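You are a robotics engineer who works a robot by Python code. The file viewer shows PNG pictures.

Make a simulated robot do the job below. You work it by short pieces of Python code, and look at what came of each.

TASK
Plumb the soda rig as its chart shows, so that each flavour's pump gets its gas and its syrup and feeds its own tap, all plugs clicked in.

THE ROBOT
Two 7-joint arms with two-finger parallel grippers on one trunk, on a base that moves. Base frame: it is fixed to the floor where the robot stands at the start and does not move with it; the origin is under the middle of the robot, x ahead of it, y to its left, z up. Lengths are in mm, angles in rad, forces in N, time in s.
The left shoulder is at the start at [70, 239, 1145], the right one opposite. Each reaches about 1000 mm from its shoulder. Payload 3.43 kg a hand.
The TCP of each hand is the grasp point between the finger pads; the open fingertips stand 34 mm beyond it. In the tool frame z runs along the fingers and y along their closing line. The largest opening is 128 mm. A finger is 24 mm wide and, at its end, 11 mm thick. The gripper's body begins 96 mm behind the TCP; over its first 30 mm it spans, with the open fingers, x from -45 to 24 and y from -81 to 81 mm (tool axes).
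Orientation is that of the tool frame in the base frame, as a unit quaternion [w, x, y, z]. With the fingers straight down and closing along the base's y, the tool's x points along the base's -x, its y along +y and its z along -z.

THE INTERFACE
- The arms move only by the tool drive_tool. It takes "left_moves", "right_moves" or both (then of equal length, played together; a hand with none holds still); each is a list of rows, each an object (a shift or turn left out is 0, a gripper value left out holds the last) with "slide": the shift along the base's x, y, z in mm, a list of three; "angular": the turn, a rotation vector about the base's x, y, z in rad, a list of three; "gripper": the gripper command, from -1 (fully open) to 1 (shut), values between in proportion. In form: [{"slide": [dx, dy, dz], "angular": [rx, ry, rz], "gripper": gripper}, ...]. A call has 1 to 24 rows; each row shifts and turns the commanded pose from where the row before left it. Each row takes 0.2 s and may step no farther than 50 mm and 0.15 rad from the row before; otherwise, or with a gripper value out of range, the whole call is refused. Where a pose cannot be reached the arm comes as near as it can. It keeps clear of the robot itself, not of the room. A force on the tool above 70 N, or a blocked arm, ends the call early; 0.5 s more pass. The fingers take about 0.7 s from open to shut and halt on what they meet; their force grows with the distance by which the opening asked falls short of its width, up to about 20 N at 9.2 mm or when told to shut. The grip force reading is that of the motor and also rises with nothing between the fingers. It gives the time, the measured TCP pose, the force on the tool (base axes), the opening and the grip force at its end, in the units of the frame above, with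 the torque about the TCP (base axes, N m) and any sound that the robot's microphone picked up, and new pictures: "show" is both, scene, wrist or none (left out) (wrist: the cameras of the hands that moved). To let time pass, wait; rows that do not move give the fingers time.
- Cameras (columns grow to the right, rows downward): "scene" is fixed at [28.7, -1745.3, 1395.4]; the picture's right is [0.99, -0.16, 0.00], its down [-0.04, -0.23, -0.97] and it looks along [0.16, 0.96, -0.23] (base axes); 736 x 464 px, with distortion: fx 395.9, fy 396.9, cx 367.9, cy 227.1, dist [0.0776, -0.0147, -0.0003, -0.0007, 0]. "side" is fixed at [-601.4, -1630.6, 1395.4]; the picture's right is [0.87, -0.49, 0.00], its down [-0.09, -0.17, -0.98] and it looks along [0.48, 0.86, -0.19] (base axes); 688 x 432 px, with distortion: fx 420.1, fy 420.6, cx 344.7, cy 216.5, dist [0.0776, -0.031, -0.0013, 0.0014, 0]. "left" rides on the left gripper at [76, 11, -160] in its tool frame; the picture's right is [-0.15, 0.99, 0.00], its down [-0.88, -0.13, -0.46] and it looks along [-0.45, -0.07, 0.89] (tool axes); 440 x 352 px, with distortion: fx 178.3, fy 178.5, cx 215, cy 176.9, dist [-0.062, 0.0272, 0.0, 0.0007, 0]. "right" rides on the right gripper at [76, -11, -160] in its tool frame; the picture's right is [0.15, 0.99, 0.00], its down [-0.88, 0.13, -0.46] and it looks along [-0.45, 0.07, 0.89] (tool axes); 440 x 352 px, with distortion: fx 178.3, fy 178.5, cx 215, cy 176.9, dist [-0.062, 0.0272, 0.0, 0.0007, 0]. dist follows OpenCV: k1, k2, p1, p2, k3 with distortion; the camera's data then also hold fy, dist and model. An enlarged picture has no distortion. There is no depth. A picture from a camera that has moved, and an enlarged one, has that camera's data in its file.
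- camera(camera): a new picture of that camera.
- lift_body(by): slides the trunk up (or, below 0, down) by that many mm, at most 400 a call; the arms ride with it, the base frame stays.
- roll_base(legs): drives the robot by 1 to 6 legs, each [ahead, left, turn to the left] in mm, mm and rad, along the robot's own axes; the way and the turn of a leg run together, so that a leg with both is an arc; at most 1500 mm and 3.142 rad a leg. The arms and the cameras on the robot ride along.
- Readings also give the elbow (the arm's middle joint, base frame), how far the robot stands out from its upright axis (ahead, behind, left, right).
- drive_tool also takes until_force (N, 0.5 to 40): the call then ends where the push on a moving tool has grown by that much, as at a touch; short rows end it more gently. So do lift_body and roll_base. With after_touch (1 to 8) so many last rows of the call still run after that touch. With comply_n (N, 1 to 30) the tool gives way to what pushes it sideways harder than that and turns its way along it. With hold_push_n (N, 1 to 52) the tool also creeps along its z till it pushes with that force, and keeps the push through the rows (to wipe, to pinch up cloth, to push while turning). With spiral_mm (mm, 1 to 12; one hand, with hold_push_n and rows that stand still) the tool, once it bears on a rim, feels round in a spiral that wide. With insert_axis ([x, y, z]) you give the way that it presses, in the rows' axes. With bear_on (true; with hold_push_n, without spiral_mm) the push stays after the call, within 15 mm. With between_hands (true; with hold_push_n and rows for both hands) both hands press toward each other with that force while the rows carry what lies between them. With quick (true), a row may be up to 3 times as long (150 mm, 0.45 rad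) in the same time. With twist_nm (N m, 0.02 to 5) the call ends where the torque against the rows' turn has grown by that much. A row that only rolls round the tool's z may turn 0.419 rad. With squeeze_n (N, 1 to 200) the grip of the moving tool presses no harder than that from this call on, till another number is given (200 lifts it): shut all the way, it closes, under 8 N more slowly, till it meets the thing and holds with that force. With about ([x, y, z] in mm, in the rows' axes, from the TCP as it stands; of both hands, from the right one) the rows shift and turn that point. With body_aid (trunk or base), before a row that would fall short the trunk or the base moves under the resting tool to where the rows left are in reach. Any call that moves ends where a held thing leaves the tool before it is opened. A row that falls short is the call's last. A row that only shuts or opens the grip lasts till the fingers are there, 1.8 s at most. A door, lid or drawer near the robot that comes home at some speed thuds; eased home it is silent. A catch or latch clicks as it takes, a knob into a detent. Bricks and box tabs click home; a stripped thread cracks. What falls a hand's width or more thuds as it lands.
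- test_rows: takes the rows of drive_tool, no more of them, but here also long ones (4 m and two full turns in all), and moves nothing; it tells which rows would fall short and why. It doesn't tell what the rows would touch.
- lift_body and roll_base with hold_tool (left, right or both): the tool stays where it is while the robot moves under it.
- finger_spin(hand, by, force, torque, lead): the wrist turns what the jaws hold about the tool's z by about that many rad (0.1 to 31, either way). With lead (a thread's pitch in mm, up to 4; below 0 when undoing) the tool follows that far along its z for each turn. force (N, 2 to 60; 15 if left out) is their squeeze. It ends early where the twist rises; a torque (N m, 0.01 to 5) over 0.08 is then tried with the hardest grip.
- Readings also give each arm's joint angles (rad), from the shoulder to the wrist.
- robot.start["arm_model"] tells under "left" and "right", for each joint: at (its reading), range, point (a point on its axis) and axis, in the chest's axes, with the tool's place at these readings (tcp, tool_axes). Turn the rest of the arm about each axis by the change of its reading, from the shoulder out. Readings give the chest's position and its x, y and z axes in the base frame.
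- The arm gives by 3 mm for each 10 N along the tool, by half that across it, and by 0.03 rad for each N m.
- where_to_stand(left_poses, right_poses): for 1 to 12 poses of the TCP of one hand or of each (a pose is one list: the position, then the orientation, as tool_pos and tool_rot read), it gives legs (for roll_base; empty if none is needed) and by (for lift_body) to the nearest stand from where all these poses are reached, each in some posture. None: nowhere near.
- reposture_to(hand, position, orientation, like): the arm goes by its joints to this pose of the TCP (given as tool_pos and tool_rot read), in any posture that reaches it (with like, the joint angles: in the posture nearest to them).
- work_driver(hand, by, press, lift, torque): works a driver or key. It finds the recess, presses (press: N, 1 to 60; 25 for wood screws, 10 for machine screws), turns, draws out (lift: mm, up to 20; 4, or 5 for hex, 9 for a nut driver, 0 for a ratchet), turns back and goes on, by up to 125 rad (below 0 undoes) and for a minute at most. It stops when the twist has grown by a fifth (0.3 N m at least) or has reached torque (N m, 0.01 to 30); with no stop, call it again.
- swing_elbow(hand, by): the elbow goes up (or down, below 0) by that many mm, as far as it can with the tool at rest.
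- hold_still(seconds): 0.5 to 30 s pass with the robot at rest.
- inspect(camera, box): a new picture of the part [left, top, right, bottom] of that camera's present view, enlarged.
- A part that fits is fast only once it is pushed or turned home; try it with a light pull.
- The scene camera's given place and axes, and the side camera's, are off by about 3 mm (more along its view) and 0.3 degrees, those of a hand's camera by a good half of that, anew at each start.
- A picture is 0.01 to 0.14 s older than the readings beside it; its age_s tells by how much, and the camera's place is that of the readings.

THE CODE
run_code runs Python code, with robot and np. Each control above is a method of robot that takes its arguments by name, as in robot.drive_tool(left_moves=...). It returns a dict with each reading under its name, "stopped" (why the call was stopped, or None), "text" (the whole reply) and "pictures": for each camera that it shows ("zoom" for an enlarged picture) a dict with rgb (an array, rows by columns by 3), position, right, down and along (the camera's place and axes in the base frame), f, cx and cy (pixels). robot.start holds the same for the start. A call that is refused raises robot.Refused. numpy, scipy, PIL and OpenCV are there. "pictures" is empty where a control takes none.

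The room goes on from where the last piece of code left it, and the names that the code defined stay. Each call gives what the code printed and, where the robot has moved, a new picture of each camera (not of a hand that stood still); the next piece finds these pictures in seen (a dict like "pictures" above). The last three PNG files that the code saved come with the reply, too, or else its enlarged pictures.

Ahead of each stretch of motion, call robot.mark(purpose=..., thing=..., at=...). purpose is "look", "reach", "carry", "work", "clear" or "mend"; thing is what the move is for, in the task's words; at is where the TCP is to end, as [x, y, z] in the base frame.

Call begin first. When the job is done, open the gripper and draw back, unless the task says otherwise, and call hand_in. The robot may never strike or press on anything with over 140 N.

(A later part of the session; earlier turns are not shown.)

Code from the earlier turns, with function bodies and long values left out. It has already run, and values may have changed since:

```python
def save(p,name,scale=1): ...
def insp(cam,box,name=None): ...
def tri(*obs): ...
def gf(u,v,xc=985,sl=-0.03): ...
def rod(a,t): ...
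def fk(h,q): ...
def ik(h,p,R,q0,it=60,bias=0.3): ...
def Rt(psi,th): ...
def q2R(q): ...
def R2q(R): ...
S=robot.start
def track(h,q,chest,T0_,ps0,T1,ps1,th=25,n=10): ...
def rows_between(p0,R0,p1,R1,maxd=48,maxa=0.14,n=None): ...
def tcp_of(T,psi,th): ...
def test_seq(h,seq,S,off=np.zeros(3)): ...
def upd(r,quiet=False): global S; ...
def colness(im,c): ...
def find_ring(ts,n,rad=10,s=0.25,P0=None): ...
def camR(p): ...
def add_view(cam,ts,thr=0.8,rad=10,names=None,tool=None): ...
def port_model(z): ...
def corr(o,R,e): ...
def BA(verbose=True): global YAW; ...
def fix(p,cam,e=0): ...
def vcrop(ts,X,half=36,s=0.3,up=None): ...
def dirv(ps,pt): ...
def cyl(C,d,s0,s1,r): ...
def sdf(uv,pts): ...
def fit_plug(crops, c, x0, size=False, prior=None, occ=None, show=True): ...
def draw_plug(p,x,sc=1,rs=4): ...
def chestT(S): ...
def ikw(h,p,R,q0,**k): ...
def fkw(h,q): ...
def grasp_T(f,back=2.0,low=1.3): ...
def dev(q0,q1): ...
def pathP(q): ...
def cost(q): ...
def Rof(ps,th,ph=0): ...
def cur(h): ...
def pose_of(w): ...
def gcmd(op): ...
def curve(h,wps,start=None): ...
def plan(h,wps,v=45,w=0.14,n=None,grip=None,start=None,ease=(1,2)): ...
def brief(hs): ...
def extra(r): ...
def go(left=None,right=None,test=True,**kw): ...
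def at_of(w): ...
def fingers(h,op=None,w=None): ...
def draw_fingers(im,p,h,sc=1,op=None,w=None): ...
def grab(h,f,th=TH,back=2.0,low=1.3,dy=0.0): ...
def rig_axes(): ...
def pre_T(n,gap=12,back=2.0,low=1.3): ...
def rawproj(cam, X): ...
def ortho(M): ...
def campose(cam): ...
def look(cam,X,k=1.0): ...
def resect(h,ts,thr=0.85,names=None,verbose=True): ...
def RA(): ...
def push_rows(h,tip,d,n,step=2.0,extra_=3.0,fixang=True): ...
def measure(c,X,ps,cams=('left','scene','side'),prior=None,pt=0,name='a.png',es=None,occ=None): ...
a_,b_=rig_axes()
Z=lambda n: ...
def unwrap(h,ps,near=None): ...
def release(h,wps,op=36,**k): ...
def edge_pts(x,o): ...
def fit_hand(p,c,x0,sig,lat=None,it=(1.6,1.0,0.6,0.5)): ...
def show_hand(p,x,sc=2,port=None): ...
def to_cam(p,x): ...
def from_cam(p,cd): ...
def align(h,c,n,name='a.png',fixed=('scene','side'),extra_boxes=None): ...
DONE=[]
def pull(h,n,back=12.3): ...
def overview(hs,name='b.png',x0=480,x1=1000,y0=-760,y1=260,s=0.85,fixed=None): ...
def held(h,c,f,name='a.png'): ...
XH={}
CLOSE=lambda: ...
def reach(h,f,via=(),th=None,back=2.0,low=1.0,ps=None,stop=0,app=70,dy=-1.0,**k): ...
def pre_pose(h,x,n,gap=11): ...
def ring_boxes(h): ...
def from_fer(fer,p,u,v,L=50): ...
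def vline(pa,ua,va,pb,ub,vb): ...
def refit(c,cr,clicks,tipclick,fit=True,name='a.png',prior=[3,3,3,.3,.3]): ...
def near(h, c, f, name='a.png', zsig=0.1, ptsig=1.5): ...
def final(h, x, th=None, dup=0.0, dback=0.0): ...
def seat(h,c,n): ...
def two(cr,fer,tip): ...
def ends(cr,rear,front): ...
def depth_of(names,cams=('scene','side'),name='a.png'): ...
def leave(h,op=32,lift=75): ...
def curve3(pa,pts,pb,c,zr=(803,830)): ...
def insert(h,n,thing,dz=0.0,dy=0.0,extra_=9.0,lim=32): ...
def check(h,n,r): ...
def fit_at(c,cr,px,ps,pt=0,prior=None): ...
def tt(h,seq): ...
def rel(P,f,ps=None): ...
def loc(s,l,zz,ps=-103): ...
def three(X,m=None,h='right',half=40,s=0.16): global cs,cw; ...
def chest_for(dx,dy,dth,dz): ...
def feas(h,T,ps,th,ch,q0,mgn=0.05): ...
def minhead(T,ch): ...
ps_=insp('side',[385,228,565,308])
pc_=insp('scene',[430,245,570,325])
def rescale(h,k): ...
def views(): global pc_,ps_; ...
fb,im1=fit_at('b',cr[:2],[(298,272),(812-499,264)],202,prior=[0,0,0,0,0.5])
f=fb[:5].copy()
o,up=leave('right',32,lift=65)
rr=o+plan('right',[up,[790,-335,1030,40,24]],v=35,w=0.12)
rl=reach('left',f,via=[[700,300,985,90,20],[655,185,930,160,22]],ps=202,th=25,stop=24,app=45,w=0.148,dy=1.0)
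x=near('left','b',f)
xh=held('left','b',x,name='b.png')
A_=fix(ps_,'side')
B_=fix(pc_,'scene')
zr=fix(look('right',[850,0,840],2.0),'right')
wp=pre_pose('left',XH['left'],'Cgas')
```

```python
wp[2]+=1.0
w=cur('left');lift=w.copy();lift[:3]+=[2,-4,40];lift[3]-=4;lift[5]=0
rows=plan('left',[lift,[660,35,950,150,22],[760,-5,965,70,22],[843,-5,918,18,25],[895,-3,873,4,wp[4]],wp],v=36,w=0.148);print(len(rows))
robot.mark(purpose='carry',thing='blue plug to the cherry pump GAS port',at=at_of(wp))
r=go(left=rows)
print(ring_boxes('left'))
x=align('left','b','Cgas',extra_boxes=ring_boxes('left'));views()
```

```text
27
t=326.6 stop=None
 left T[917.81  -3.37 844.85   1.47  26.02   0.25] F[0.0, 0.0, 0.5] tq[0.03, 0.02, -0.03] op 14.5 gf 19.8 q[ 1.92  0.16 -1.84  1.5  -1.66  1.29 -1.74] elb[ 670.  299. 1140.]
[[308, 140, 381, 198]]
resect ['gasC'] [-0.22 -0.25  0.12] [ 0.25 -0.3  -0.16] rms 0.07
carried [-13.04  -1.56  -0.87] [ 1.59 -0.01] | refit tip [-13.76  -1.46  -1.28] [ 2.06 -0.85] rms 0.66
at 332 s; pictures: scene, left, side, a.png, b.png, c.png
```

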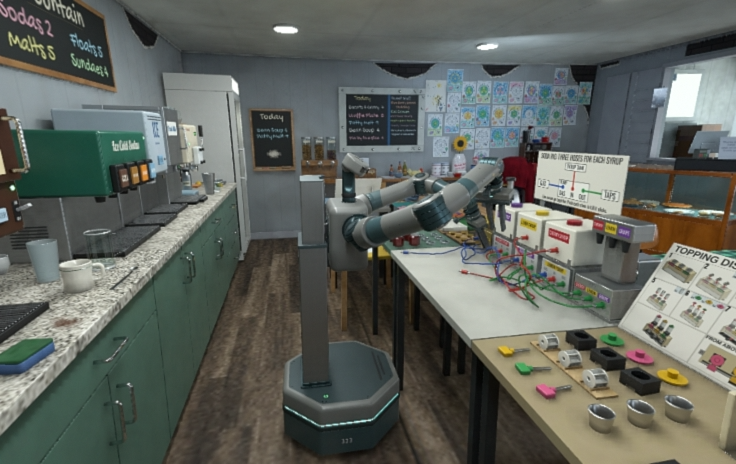

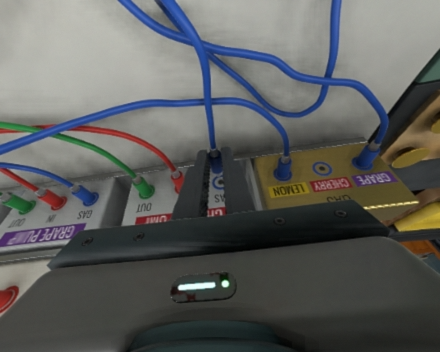

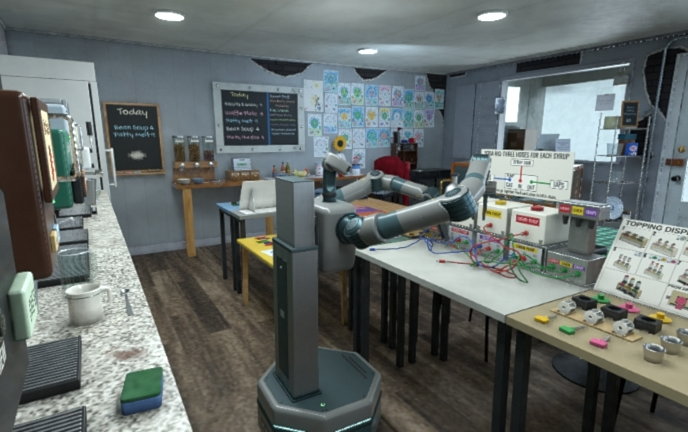

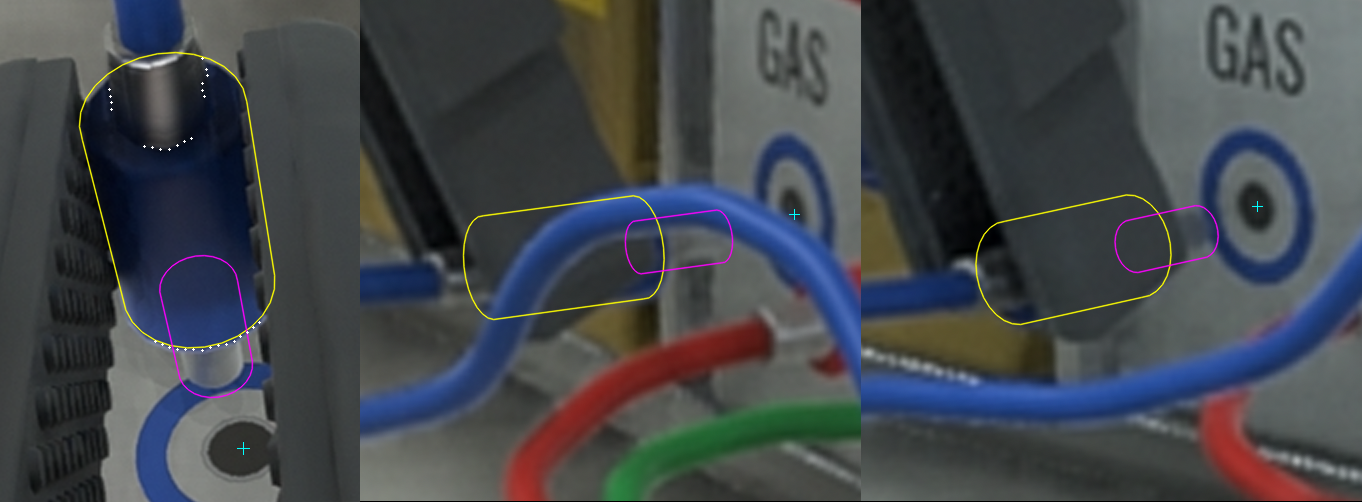

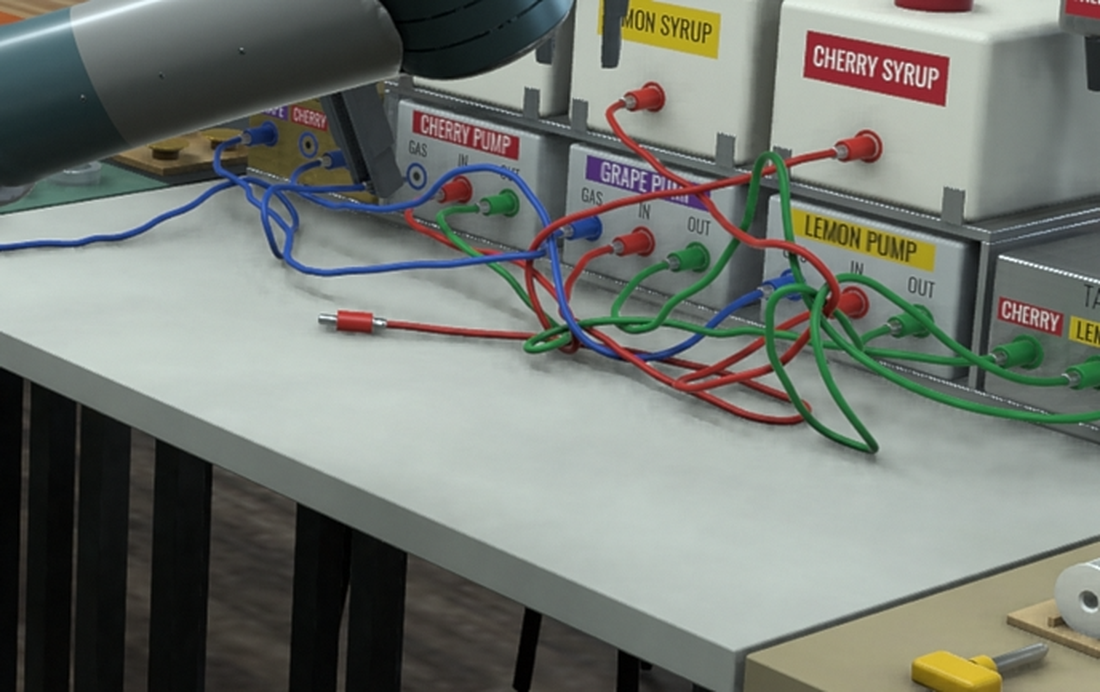

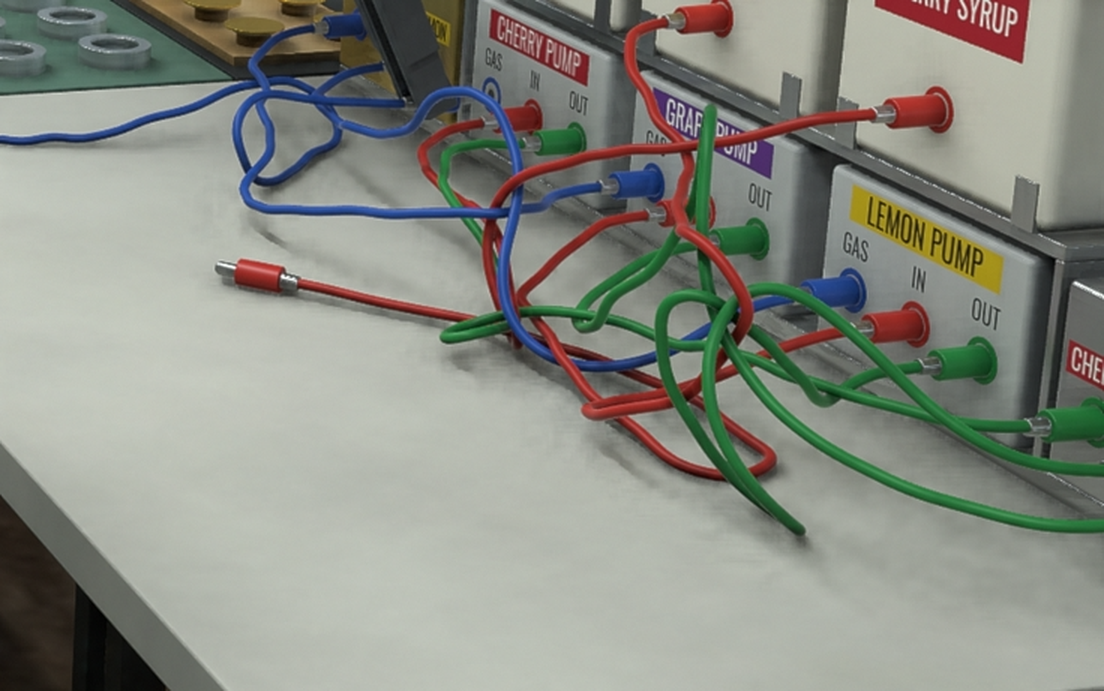

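```python
a=insp('scene',[380,225,450,280]);b=insp('side',[345,222,415,272])
save(a,'b.png',1.3);save(b,'c.png',1.3)
```

```text
at 333 s; pictures: b.png, c.png
```

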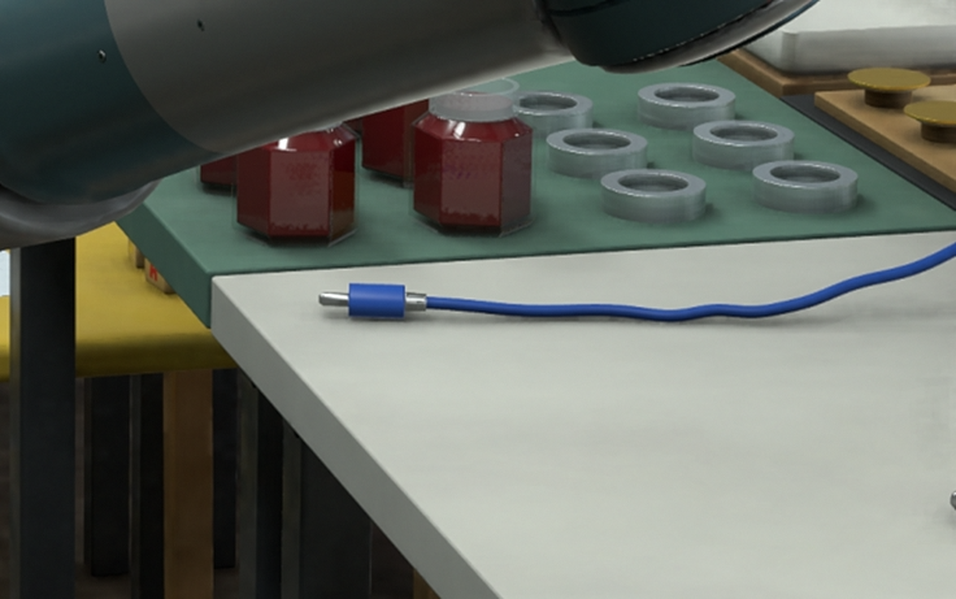

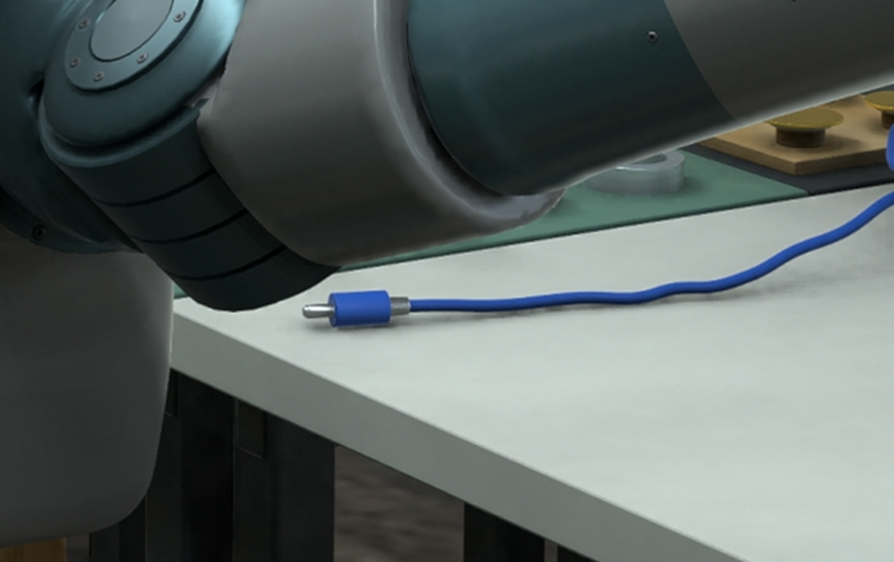

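```python
align.d=dirv(1.8,0.6)
r=insert('left','Cgas','blue plug into the cherry pump GAS port',dz=0.0,dy=0.0,extra_=8.5)
if 'Cgas' not in DONE and 'snap' in r['text']:
    Fp=np.dot(S['left_ft_force'],a_)
    if Fp<3: pull('left','Cgas',float(np.clip((5.5-Fp)*0.3,0.8,3)))
save(seat('left','b','Cgas'),'a.png');views()
```

```text
['heard: snap']
t=335.6 stop=None
 left T[944.49  -1.27 847.57   1.03  24.13   0.13] F[-20.2, -1.1, -0.4] tq[-0.05, 0.6, 0.02] op 14.5 gf 20.0 q[ 1.89  0.13 -1.83  1.35 -1.62  1.3  -1.88] elb[ 670.  292. 1128.]
moved [26.74  1.3   2.72] need 27.8
t=336.4 stop=None
 left T[945.38  -1.66 846.78   1.12  25.76  -0.26] F[7.1, -3.4, 0.5] tq[-0.07, -0.15, -0.12] op 14.5 gf 19.8 q[ 1.9   0.14 -1.83  1.4  -1.66  1.28 -1.83] elb[ 671.  299. 1130.]
pull 7.0 N, moved [ 0.87 -0.42 -0.79]
HOLDS ['tapG', 'Gout', 'Ggas', 'Cout', 'Cin', 'gasG', 'Lin', 'Lgas', 'tapL', 'Lout', 'gasL', 'Gin', 'tapC', 'syrL', 'syrC', 'Cgas']
Cgas front face rel [ 0.07 -0.66 -0.29] [ 1.05 -1.24]
at 336 s; pictures: scene, left, side, a.png, b.png, c.png
```

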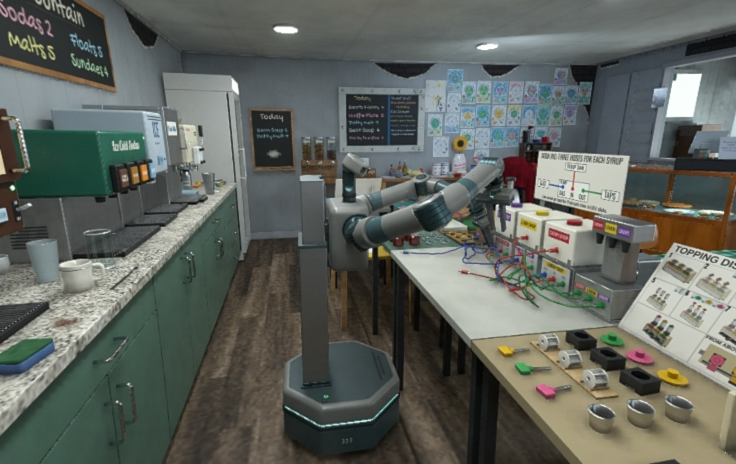

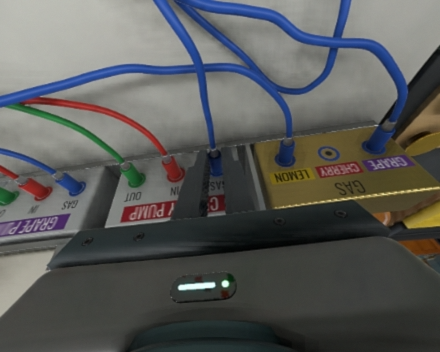

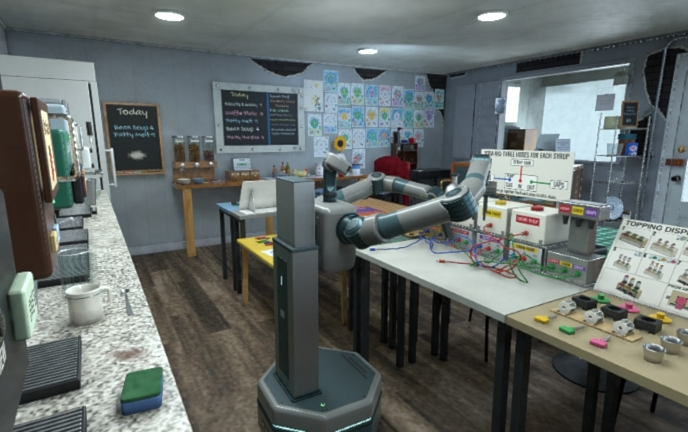

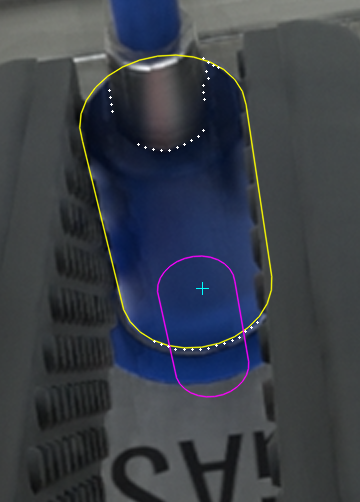

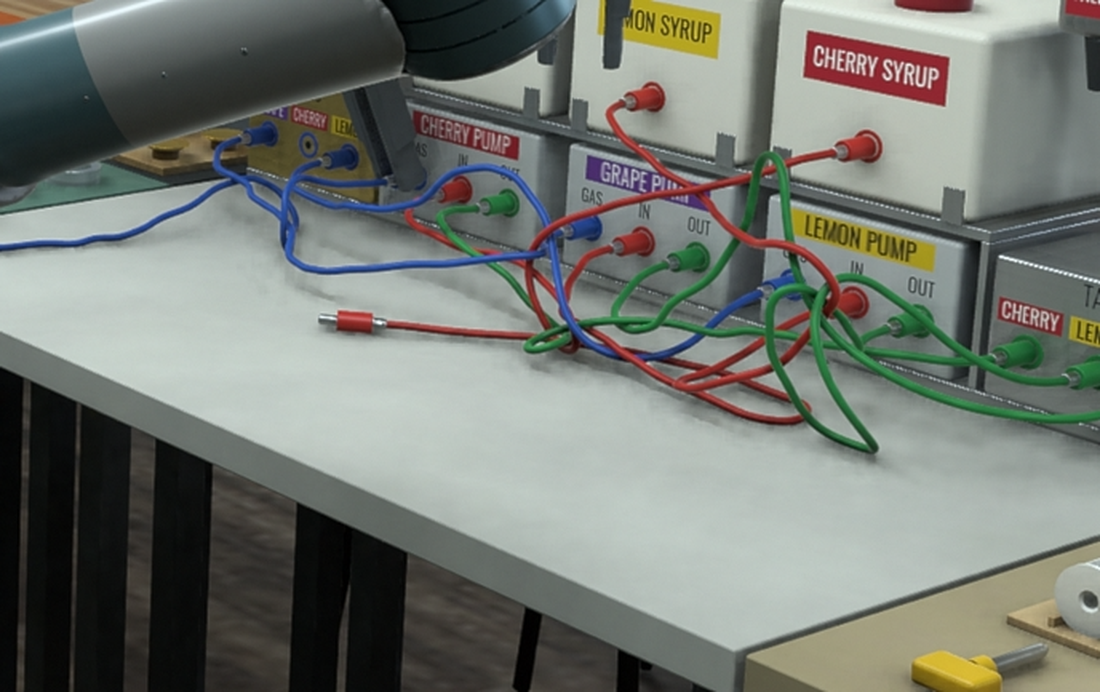

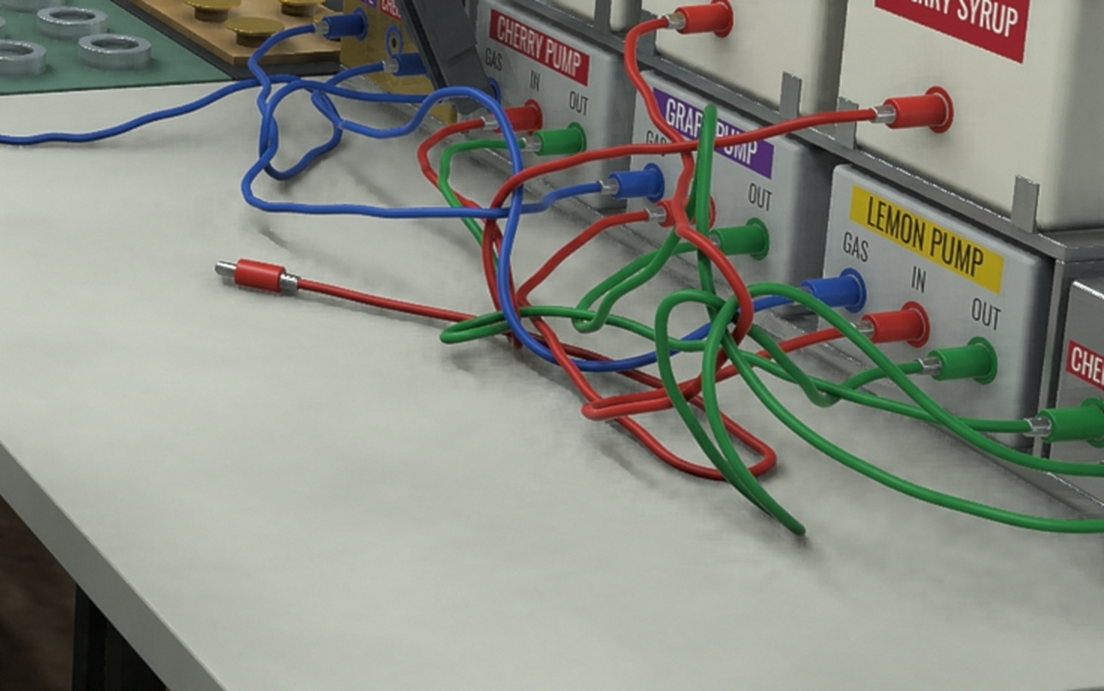

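```python
X,e=tri((fix(a,'scene'),376/1.3,301/1.3),(fix(b,'side'),359/1.3,308/1.3));print(X,e)
f=measure('b',X,168,cams=('scene','side'),prior=[0,0,0,0,0.5],name='b.png')[:5].copy();f[4]=0;f[2]=807.6
assert 140<f[3]<195
o,up=leave('left',32,lift=70)
rl=reach('left',f,via=[up,[790,50,945,55,22],[665,105,920,130,22]],ps=f[3],th=25,stop=24,app=45,w=0.148,dy=1.0)
print(len(rl),plan.end)
robot.mark(purpose='reach',thing='other blue plug, for the CHERRY port of the gas block',at=reach.at)
r=go(left=o+rl)
x=near('left','b',f)
```

```text
[544.3  134.87 807.06] [0.34, 0.34]
fit [544.34 134.76 807.29 163.36   0.05] 0.18
23 [555.68 130.32 828.35 163.36  25.     0.  ]
t=343.4 stop=None
 left T[550.05 132.43 829.04 163.81  24.81   0.27] F[-0.8, -0.2, -0.4] tq[0.01, 0.02, 0.02] op 32.3 gf 0.1 q[ 2.24  0.35 -2.17  2.13 -0.71  1.21  0.99] elb[ 595.  390. 1246.]
near [544.17 132.62 807.59 163.86  -1.34] 0.09 shift [-0.17 -2.14 -0.01  0.5  -1.34]
at 343 s; pictures: scene, left, side, b.png, a.png
```

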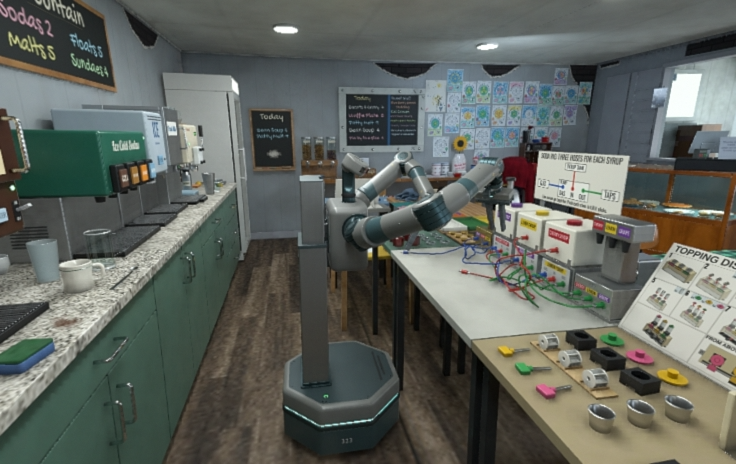

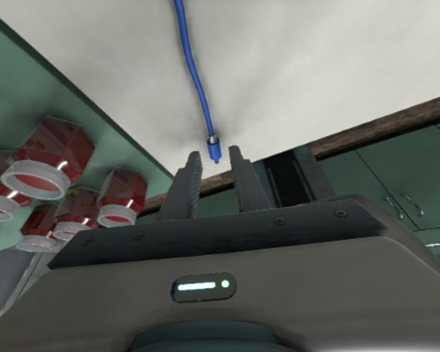

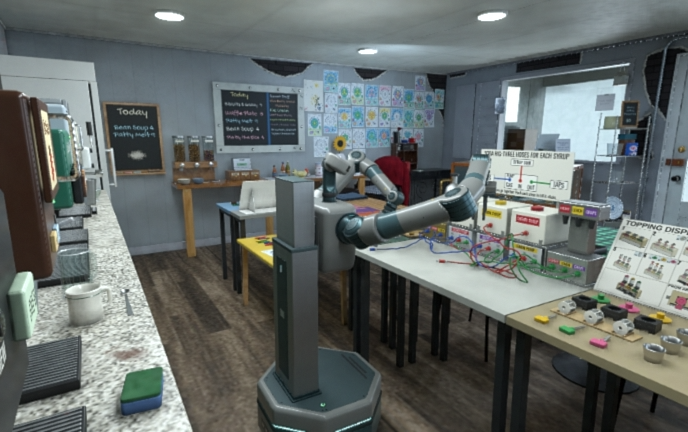

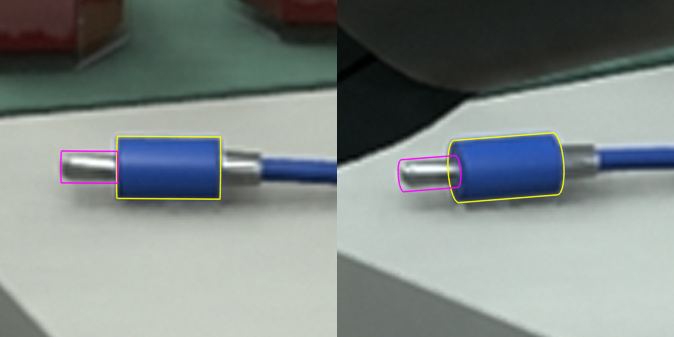

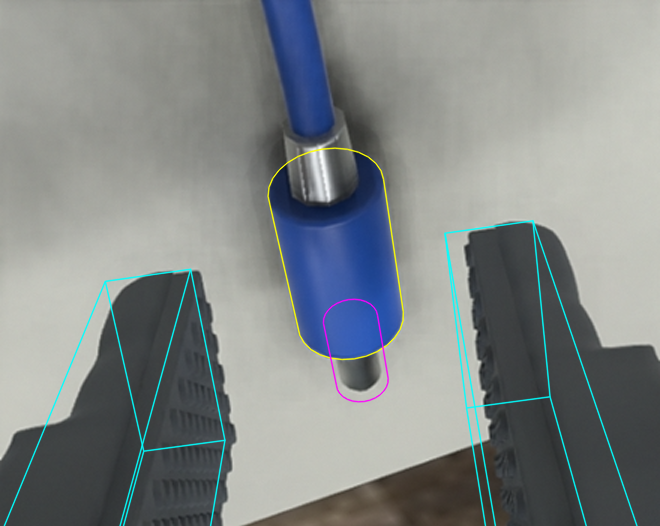

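```python
r=go(left=final('left',x,th=25,dup=0.7,dback=0.3))
xh=held('left','b',x,name='b.png')
three(xh,h='left',half=30,s=0.12)
```

```text
T aim [548.9  133.11 805.86] corner z 800.8
['left_mean force: [0.17, 0.29, 0.04]', 'right_mean force: [-0.29, 0.25, -0.29]']
t=344.9 stop=None
 left T[551.12 131.18 805.57 163.74  24.95   0.07] F[-1.4, 0.5, 1.8] tq[0.02, 0.02, -0.01] op 14.7 gf 20.2 q[ 2.21  0.34 -2.19  2.14 -0.75  1.17  1.  ] elb[ 606.  387. 1234.]
held [546.64 132.54 807.6  163.6   -1.24] [  1.22 -17.23 207.6 ] rms 0.55 vs T [ 4.68 -0.05  2.02]
at 345 s; pictures: scene, left, side, b.png, a.png
```

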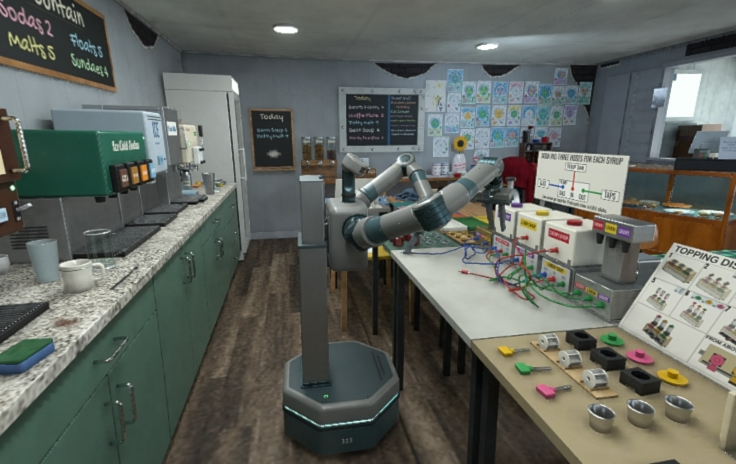

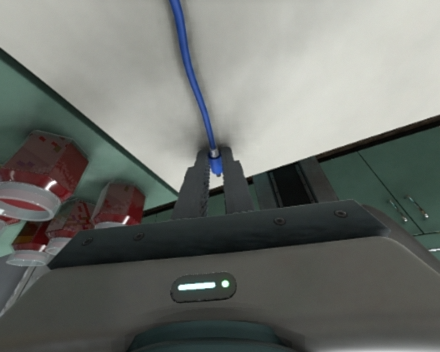

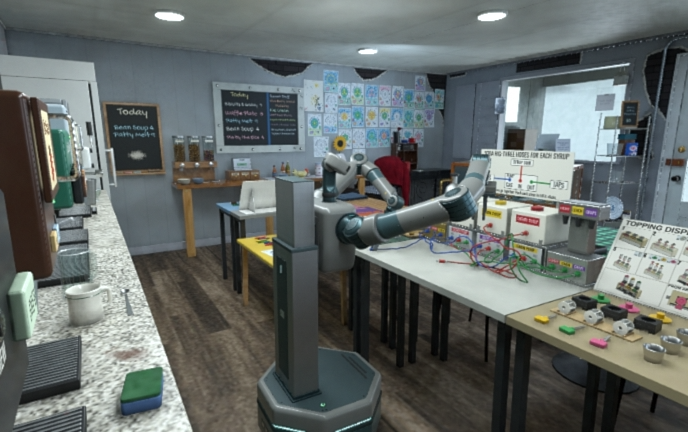

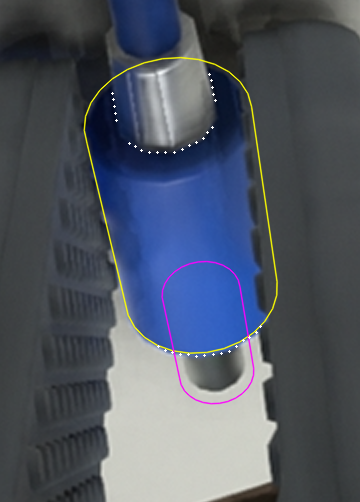

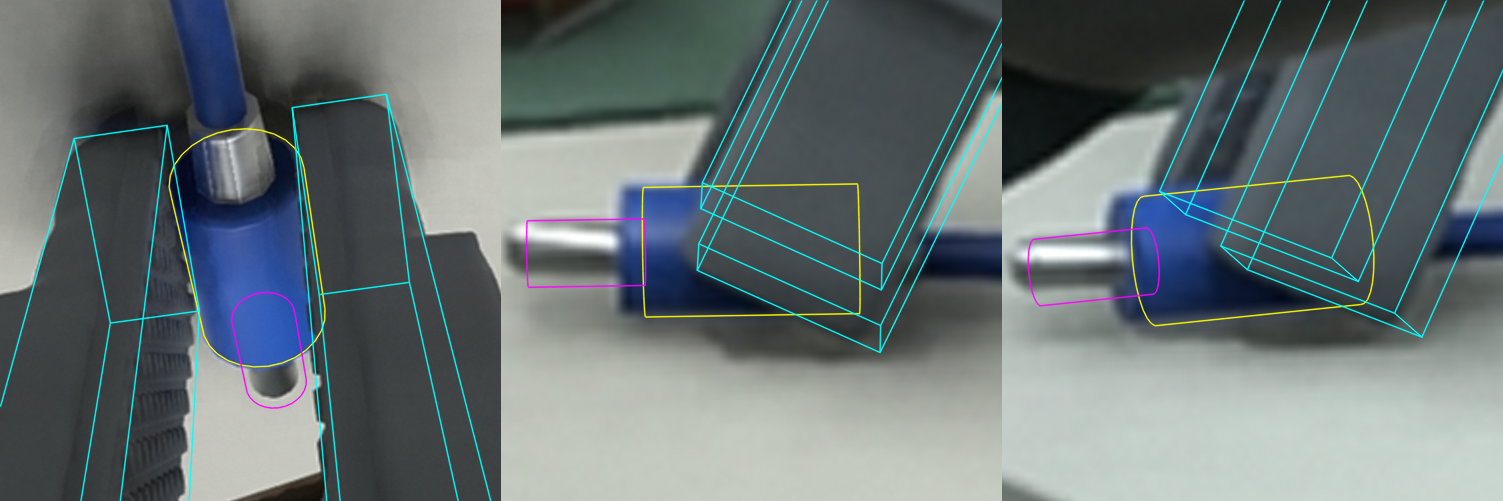

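```python
wp=pre_pose('left',XH['left'],'gasC');wp[2]+=0.5;wp[1]+=1.0;print(wp)
w=cur('left');lift=w.copy();lift[:3]+=[3,-2,40];lift[3]-=4;lift[5]=0
rows=plan('left',[lift,[640,105,940,115,22],[750,112,955,55,22],[845,128,918,15,25],[891,131,874,4,wp[4]],wp],v=36,w=0.148);print(len(rows))
robot.mark(purpose='carry',thing='blue plug to the CHERRY port of the gas block',at=at_of(wp))
r=go(left=rows)
print(ring_boxes('left'))
x=align('left','b','gasC',extra_boxes=ring_boxes('left'));views()
```

```text
[913.86 132.4  847.94   1.7   26.19]
22
t=349.7 stop=None
 left T[912.95 134.6  848.92   1.53  25.9    0.  ] F[-1.0, 0.6, -0.4] tq[0.02, 0.01, -0.01] op 14.7 gf 19.6 q[ 1.9   0.46 -1.8   1.71 -1.73  1.32 -1.83] elb[ 640.  431. 1123.]
[]
resect [] [0. 0. 0.] [0. 0. 0.] rms None
carried [-14.     1.75   3.03] [ 1.66 -0.3 ] | refit tip [-14.49   2.36   2.87] [ 2.88 -0.62] rms 0.6
at 350 s; pictures: scene, left, side, a.png, b.png, c.png
```

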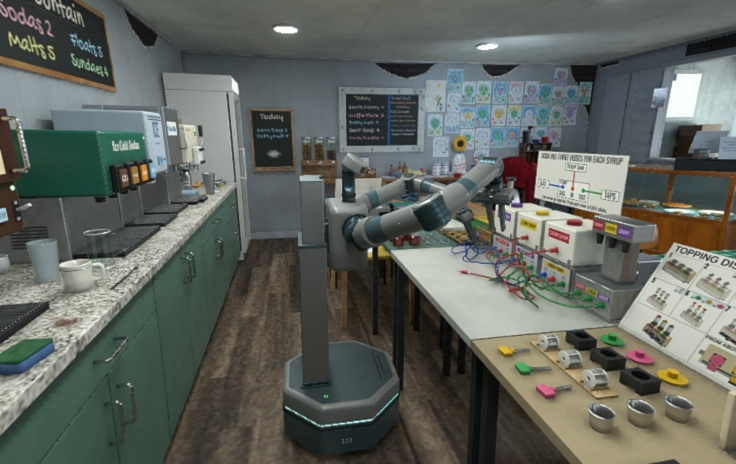

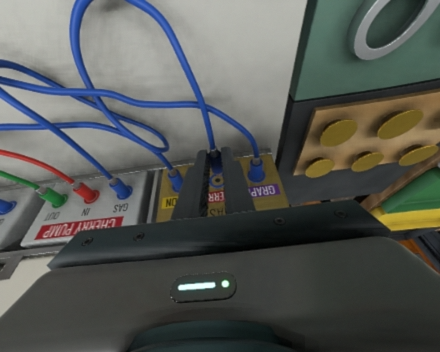

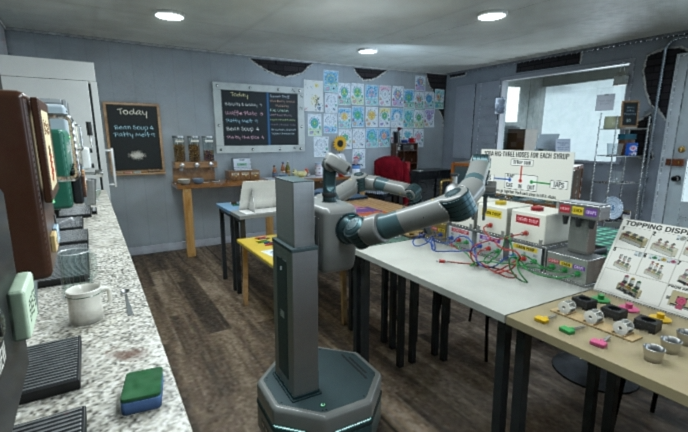

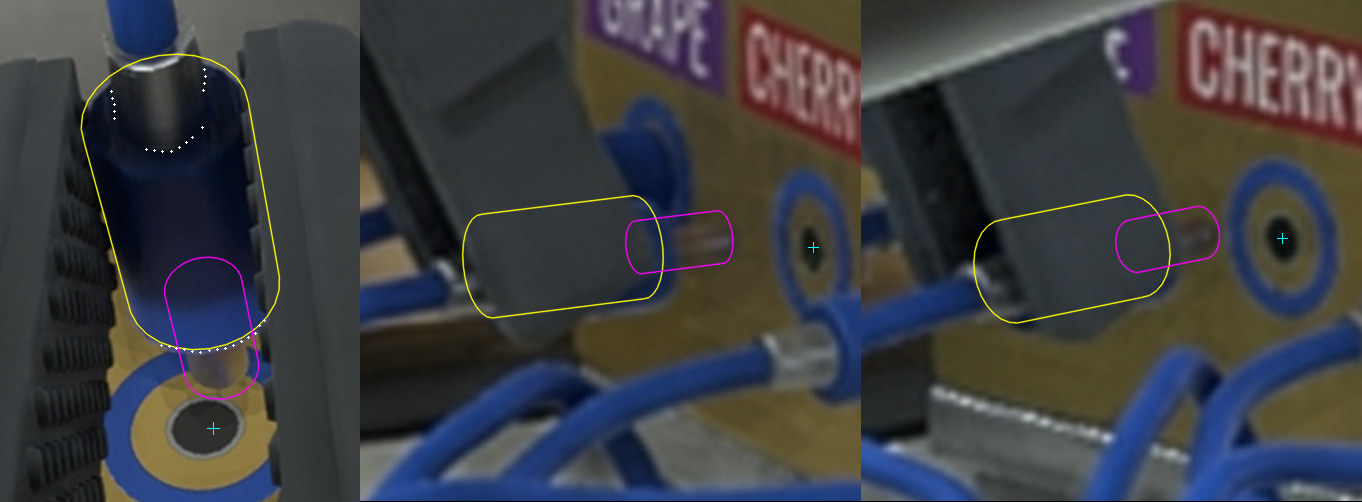

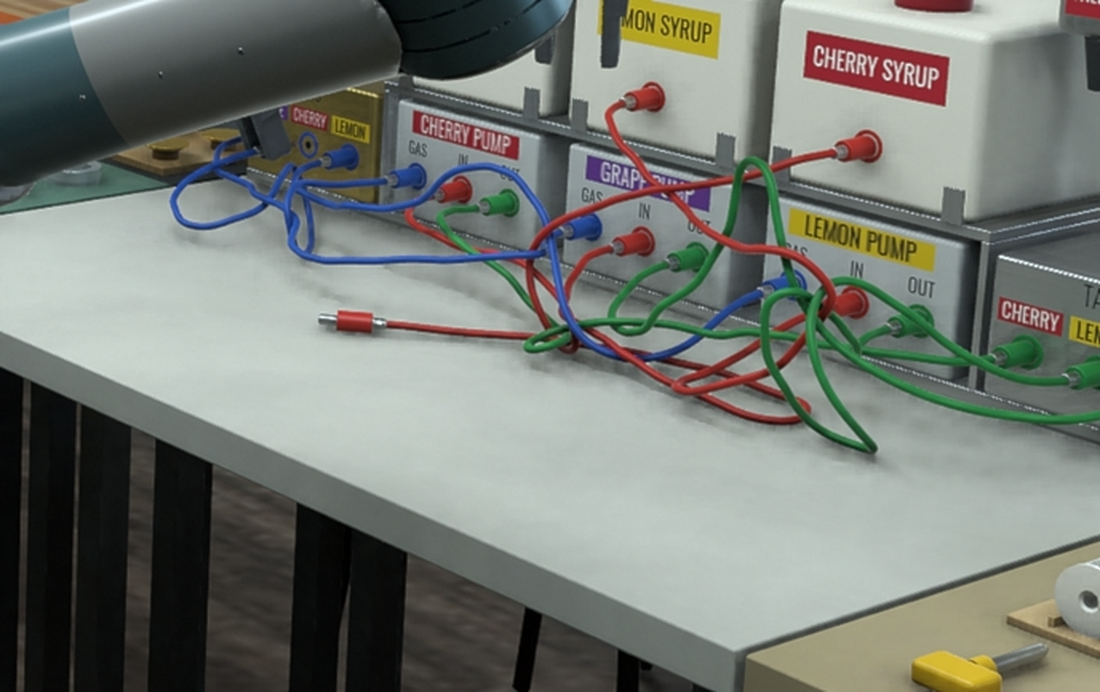

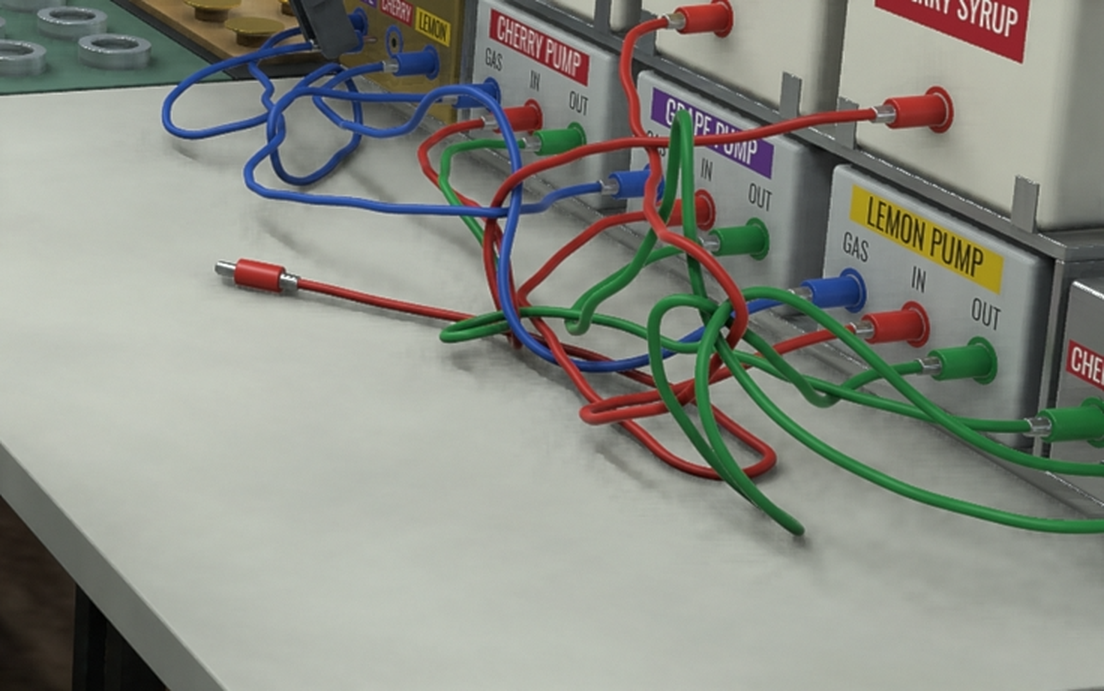

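```python
align.d=dirv(1.8,1.2)
r=insert('left','gasC','blue plug into the CHERRY port of the gas block',dz=-0.7,dy=0.1,extra_=8.5)
if 'gasC' not in DONE and 'snap' in r['text']:
    Fp=np.dot(S['left_ft_force'],a_)
    if Fp<3: pull('left','gasC',float(np.clip((5.5-Fp)*0.3,0.8,3)))
save(seat('left','b','gasC'),'a.png')
f=measure('r',[700,-200,807.5],130,cams=('right','scene','side'),prior=[0,0,0,0,0.5],name='b.png')
```

```text
['heard: snap']
t=352.8 stop=None
 left T[939.21 132.35 848.     1.49  23.43   0.16] F[-26.1, 1.0, 2.3] tq[0.04, 0.71, 0.03] op 14.7 gf 19.2 q[ 1.88  0.42 -1.8   1.55 -1.66  1.31 -1.96] elb[ 648.  412. 1118.]
moved [26.19 -3.03 -0.91] need 28.5
t=353.6 stop=None
 left T[941.46 132.14 846.83   1.67  25.18  -0.14] F[4.0, -1.2, 2.2] tq[0.0, -0.17, -0.08] op 14.7 gf 20.7 q[ 1.89  0.44 -1.81  1.6  -1.7   1.3  -1.91] elb[ 645.  421. 1122.]
pull 4.0 N, moved [ 2.24 -0.27 -1.17]
HOLDS ['tapG', 'Gout', 'Ggas', 'Cout', 'Cin', 'gasG', 'Lin', 'Lgas', 'tapL', 'Lout', 'gasL', 'Gin', 'tapC', 'syrL', 'syrC', 'Cgas', 'gasC']
gasC front face rel [-0.1  -1.11  0.06] [1.3  0.36]
fit [ 720.4  -193.56  807.79  136.81    0.69] 0.18
at 354 s; pictures: scene, left, side, a.png, b.png
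```

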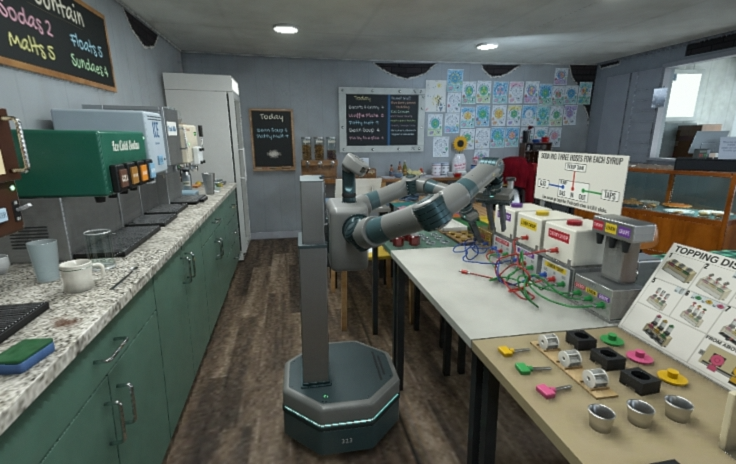

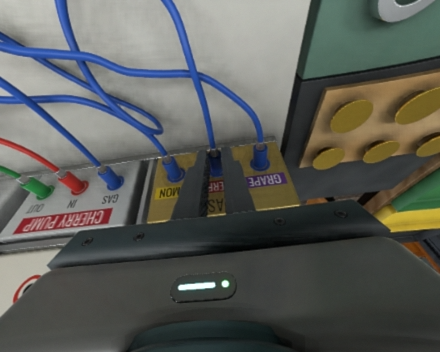

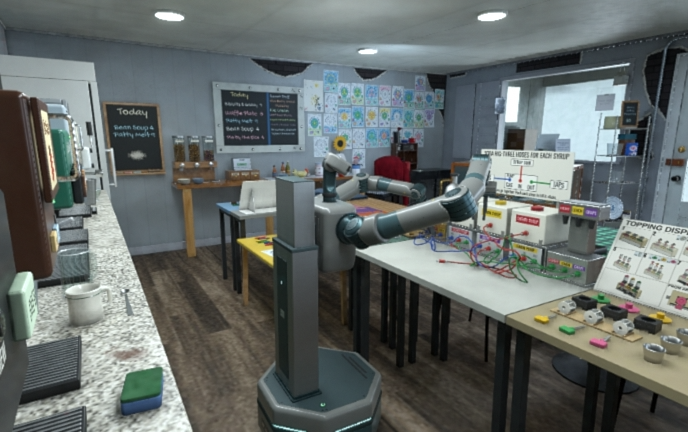

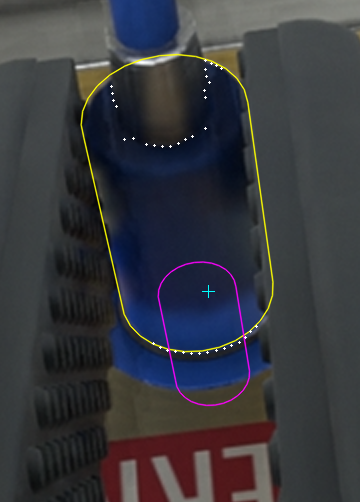

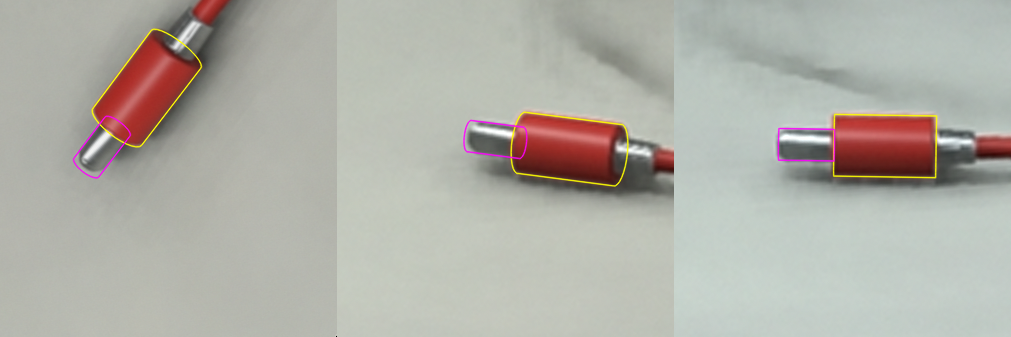

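```python
X=np.array([830,-270,900.])
c4=[vcrop([fix(look(cam,X,k),cam)],X,half=130,s=0.5,up=[0,0,1] if cam!='right' else [1,0,0]) for cam,k in (('right',2.6),('scene',1.3),('side',1.3))]
save(np.hstack([p['rgb'] for p in c4]),'a.png')
```

```text
at 354 s; pictures: a.png
```

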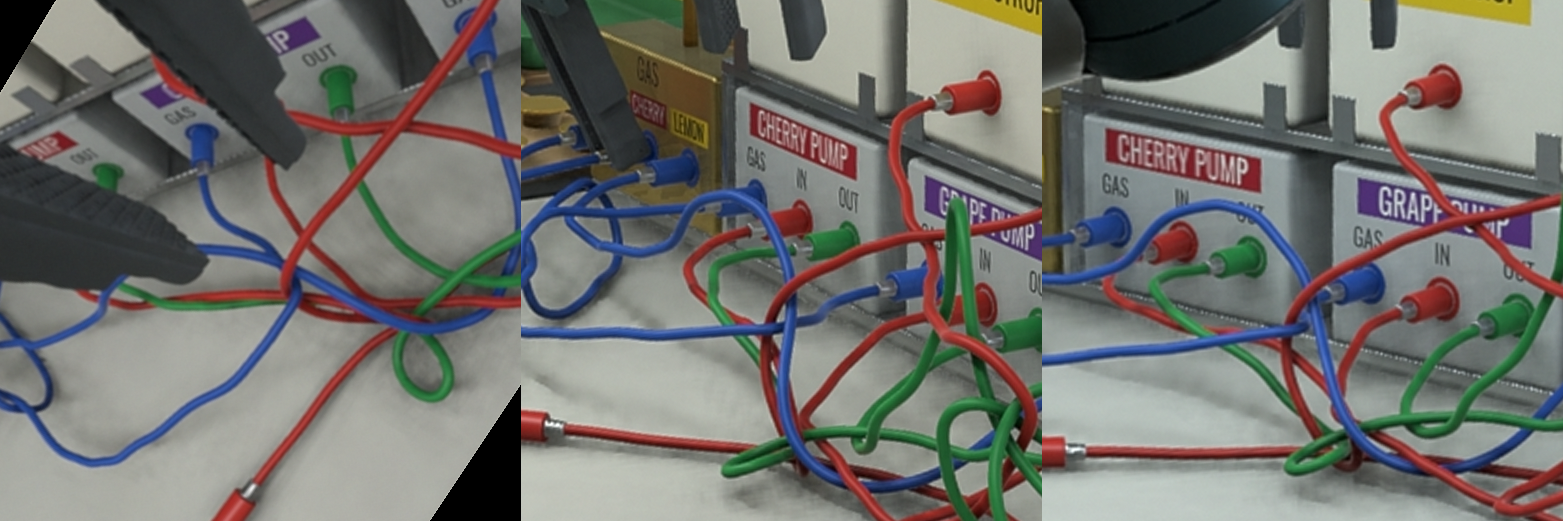

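```python
PR1=curve3(c4[0],[(287,290),(295,250),(330,205),(395,132),(450,65)],c4[1:],'r',zr=(840,990))
PB2=curve3(c4[0],[(215,250),(260,256),(320,285),(380,315)],c4[1:],'b',zr=(810,940))
PR3=curve3(c4[0],[(320,122),(360,128),(450,130),(510,145)],c4[1:],'r',zr=(850,990))
def clear(T,ps,th,P):
    p,R=tcp_of(np.array(T,float),ps,th);L=(P-p)@R
    body=np.linalg.norm(np.maximum(0,np.abs(L-[-10,0,-140])-[36,81,44]),axis=1)
    cam=np.linalg.norm(L-[76,-11,-172],axis=1)-30
    return body.min().round(),cam.min().round()
for th in (25,21,18): print(th,[clear([722,-195,806],137,th,P) for P in (PR1,PB2,PR3)])
```

```text
[ 835.56 -255.26  846.75] 0.48
[ 833.1  -287.44  895.25] 0.54
[ 842.37 -315.54  912.  ] 0.52
[ 856.57 -356.49  931.25] 0.73
[ 874.08 -384.92  939.25] 0.51
[ 876.8 -200.2  841.5] 0.57
[ 855.94 -243.32  856.75] 0.55
[ 822.74 -288.41  871.  ] 0.74
[ 809.11 -310.9   848.25] 0.44
[ 887.17 -314.05  915.75] 0.67
[ 867.98 -338.91  926.5 ] 0.8
[ 843.97 -381.33  938.75] 0.65
[ 824.4  -403.63  947.  ] 0.6
25 [(np.float64(67.0), np.float64(23.0)), (np.float64(72.0), np.float64(62.0)), (np.float64(109.0), np.float64(32.0))]
21 [(np.float64(77.0), np.float64(37.0)), (np.float64(81.0), np.float64(71.0)), (np.float64(122.0), np.float64(47.0))]
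18 [(np.float64(84.0), np.float64(47.0)), (np.float64(88.0), np.float64(78.0)), (np.float64(132.0), np.float64(58.0))]
at 354 s; pictures: none, as the robot has not moved
```

```python
f=f[:5].copy();f[4]=0;f[2]=807.6
o,up=leave('left',32,lift=75)
rl=o+plan('left',[up,[760,235,1010,8,22]],v=35,w=0.12)
rr=reach('right',f,via=[[757,-262,960,100,22]],ps=f[3],th=22,stop=24,app=45,w=0.148)
print(len(rl),len(rr),plan.end)
robot.mark(purpose='reach',thing='red plug of the grape pump IN hose (left hand lets go and draws back)',at=reach.at)
r=go(left=rl,right=rr)
x=near('right','r',f)
```

```text
12 14 [ 729.1  -200.35  828.85  136.81   22.      0.  ]
t=358.0 stop=None
 left T[ 755.84  234.38 1009.47    7.79   21.5     0.15] F[0.2, 0.2, -0.2] tq[0.01, 0.03, -0.02] op 31.6 gf 0.2 q[ 2.23  0.74 -1.67  2.01 -1.36  1.62 -1.75] elb[ 532.  530. 1206.]
 right T[ 727.46 -198.79  828.89  136.79   22.07    0.31] F[-0.3, -0.4, 0.4] tq[-0.01, 0.01, 0.01] op 32.0 gf 0.1 q[ 1.84  0.84 -1.75  1.74  2.13 -1.54 -1.51] elb[ 561. -506. 1079.]
near [ 721.58 -193.04  807.6   136.25    0.03] 0.07 shift [ 1.18  0.51 -0.   -0.57  0.03]
at 358 s; pictures: scene, right, left, side, a.png
```

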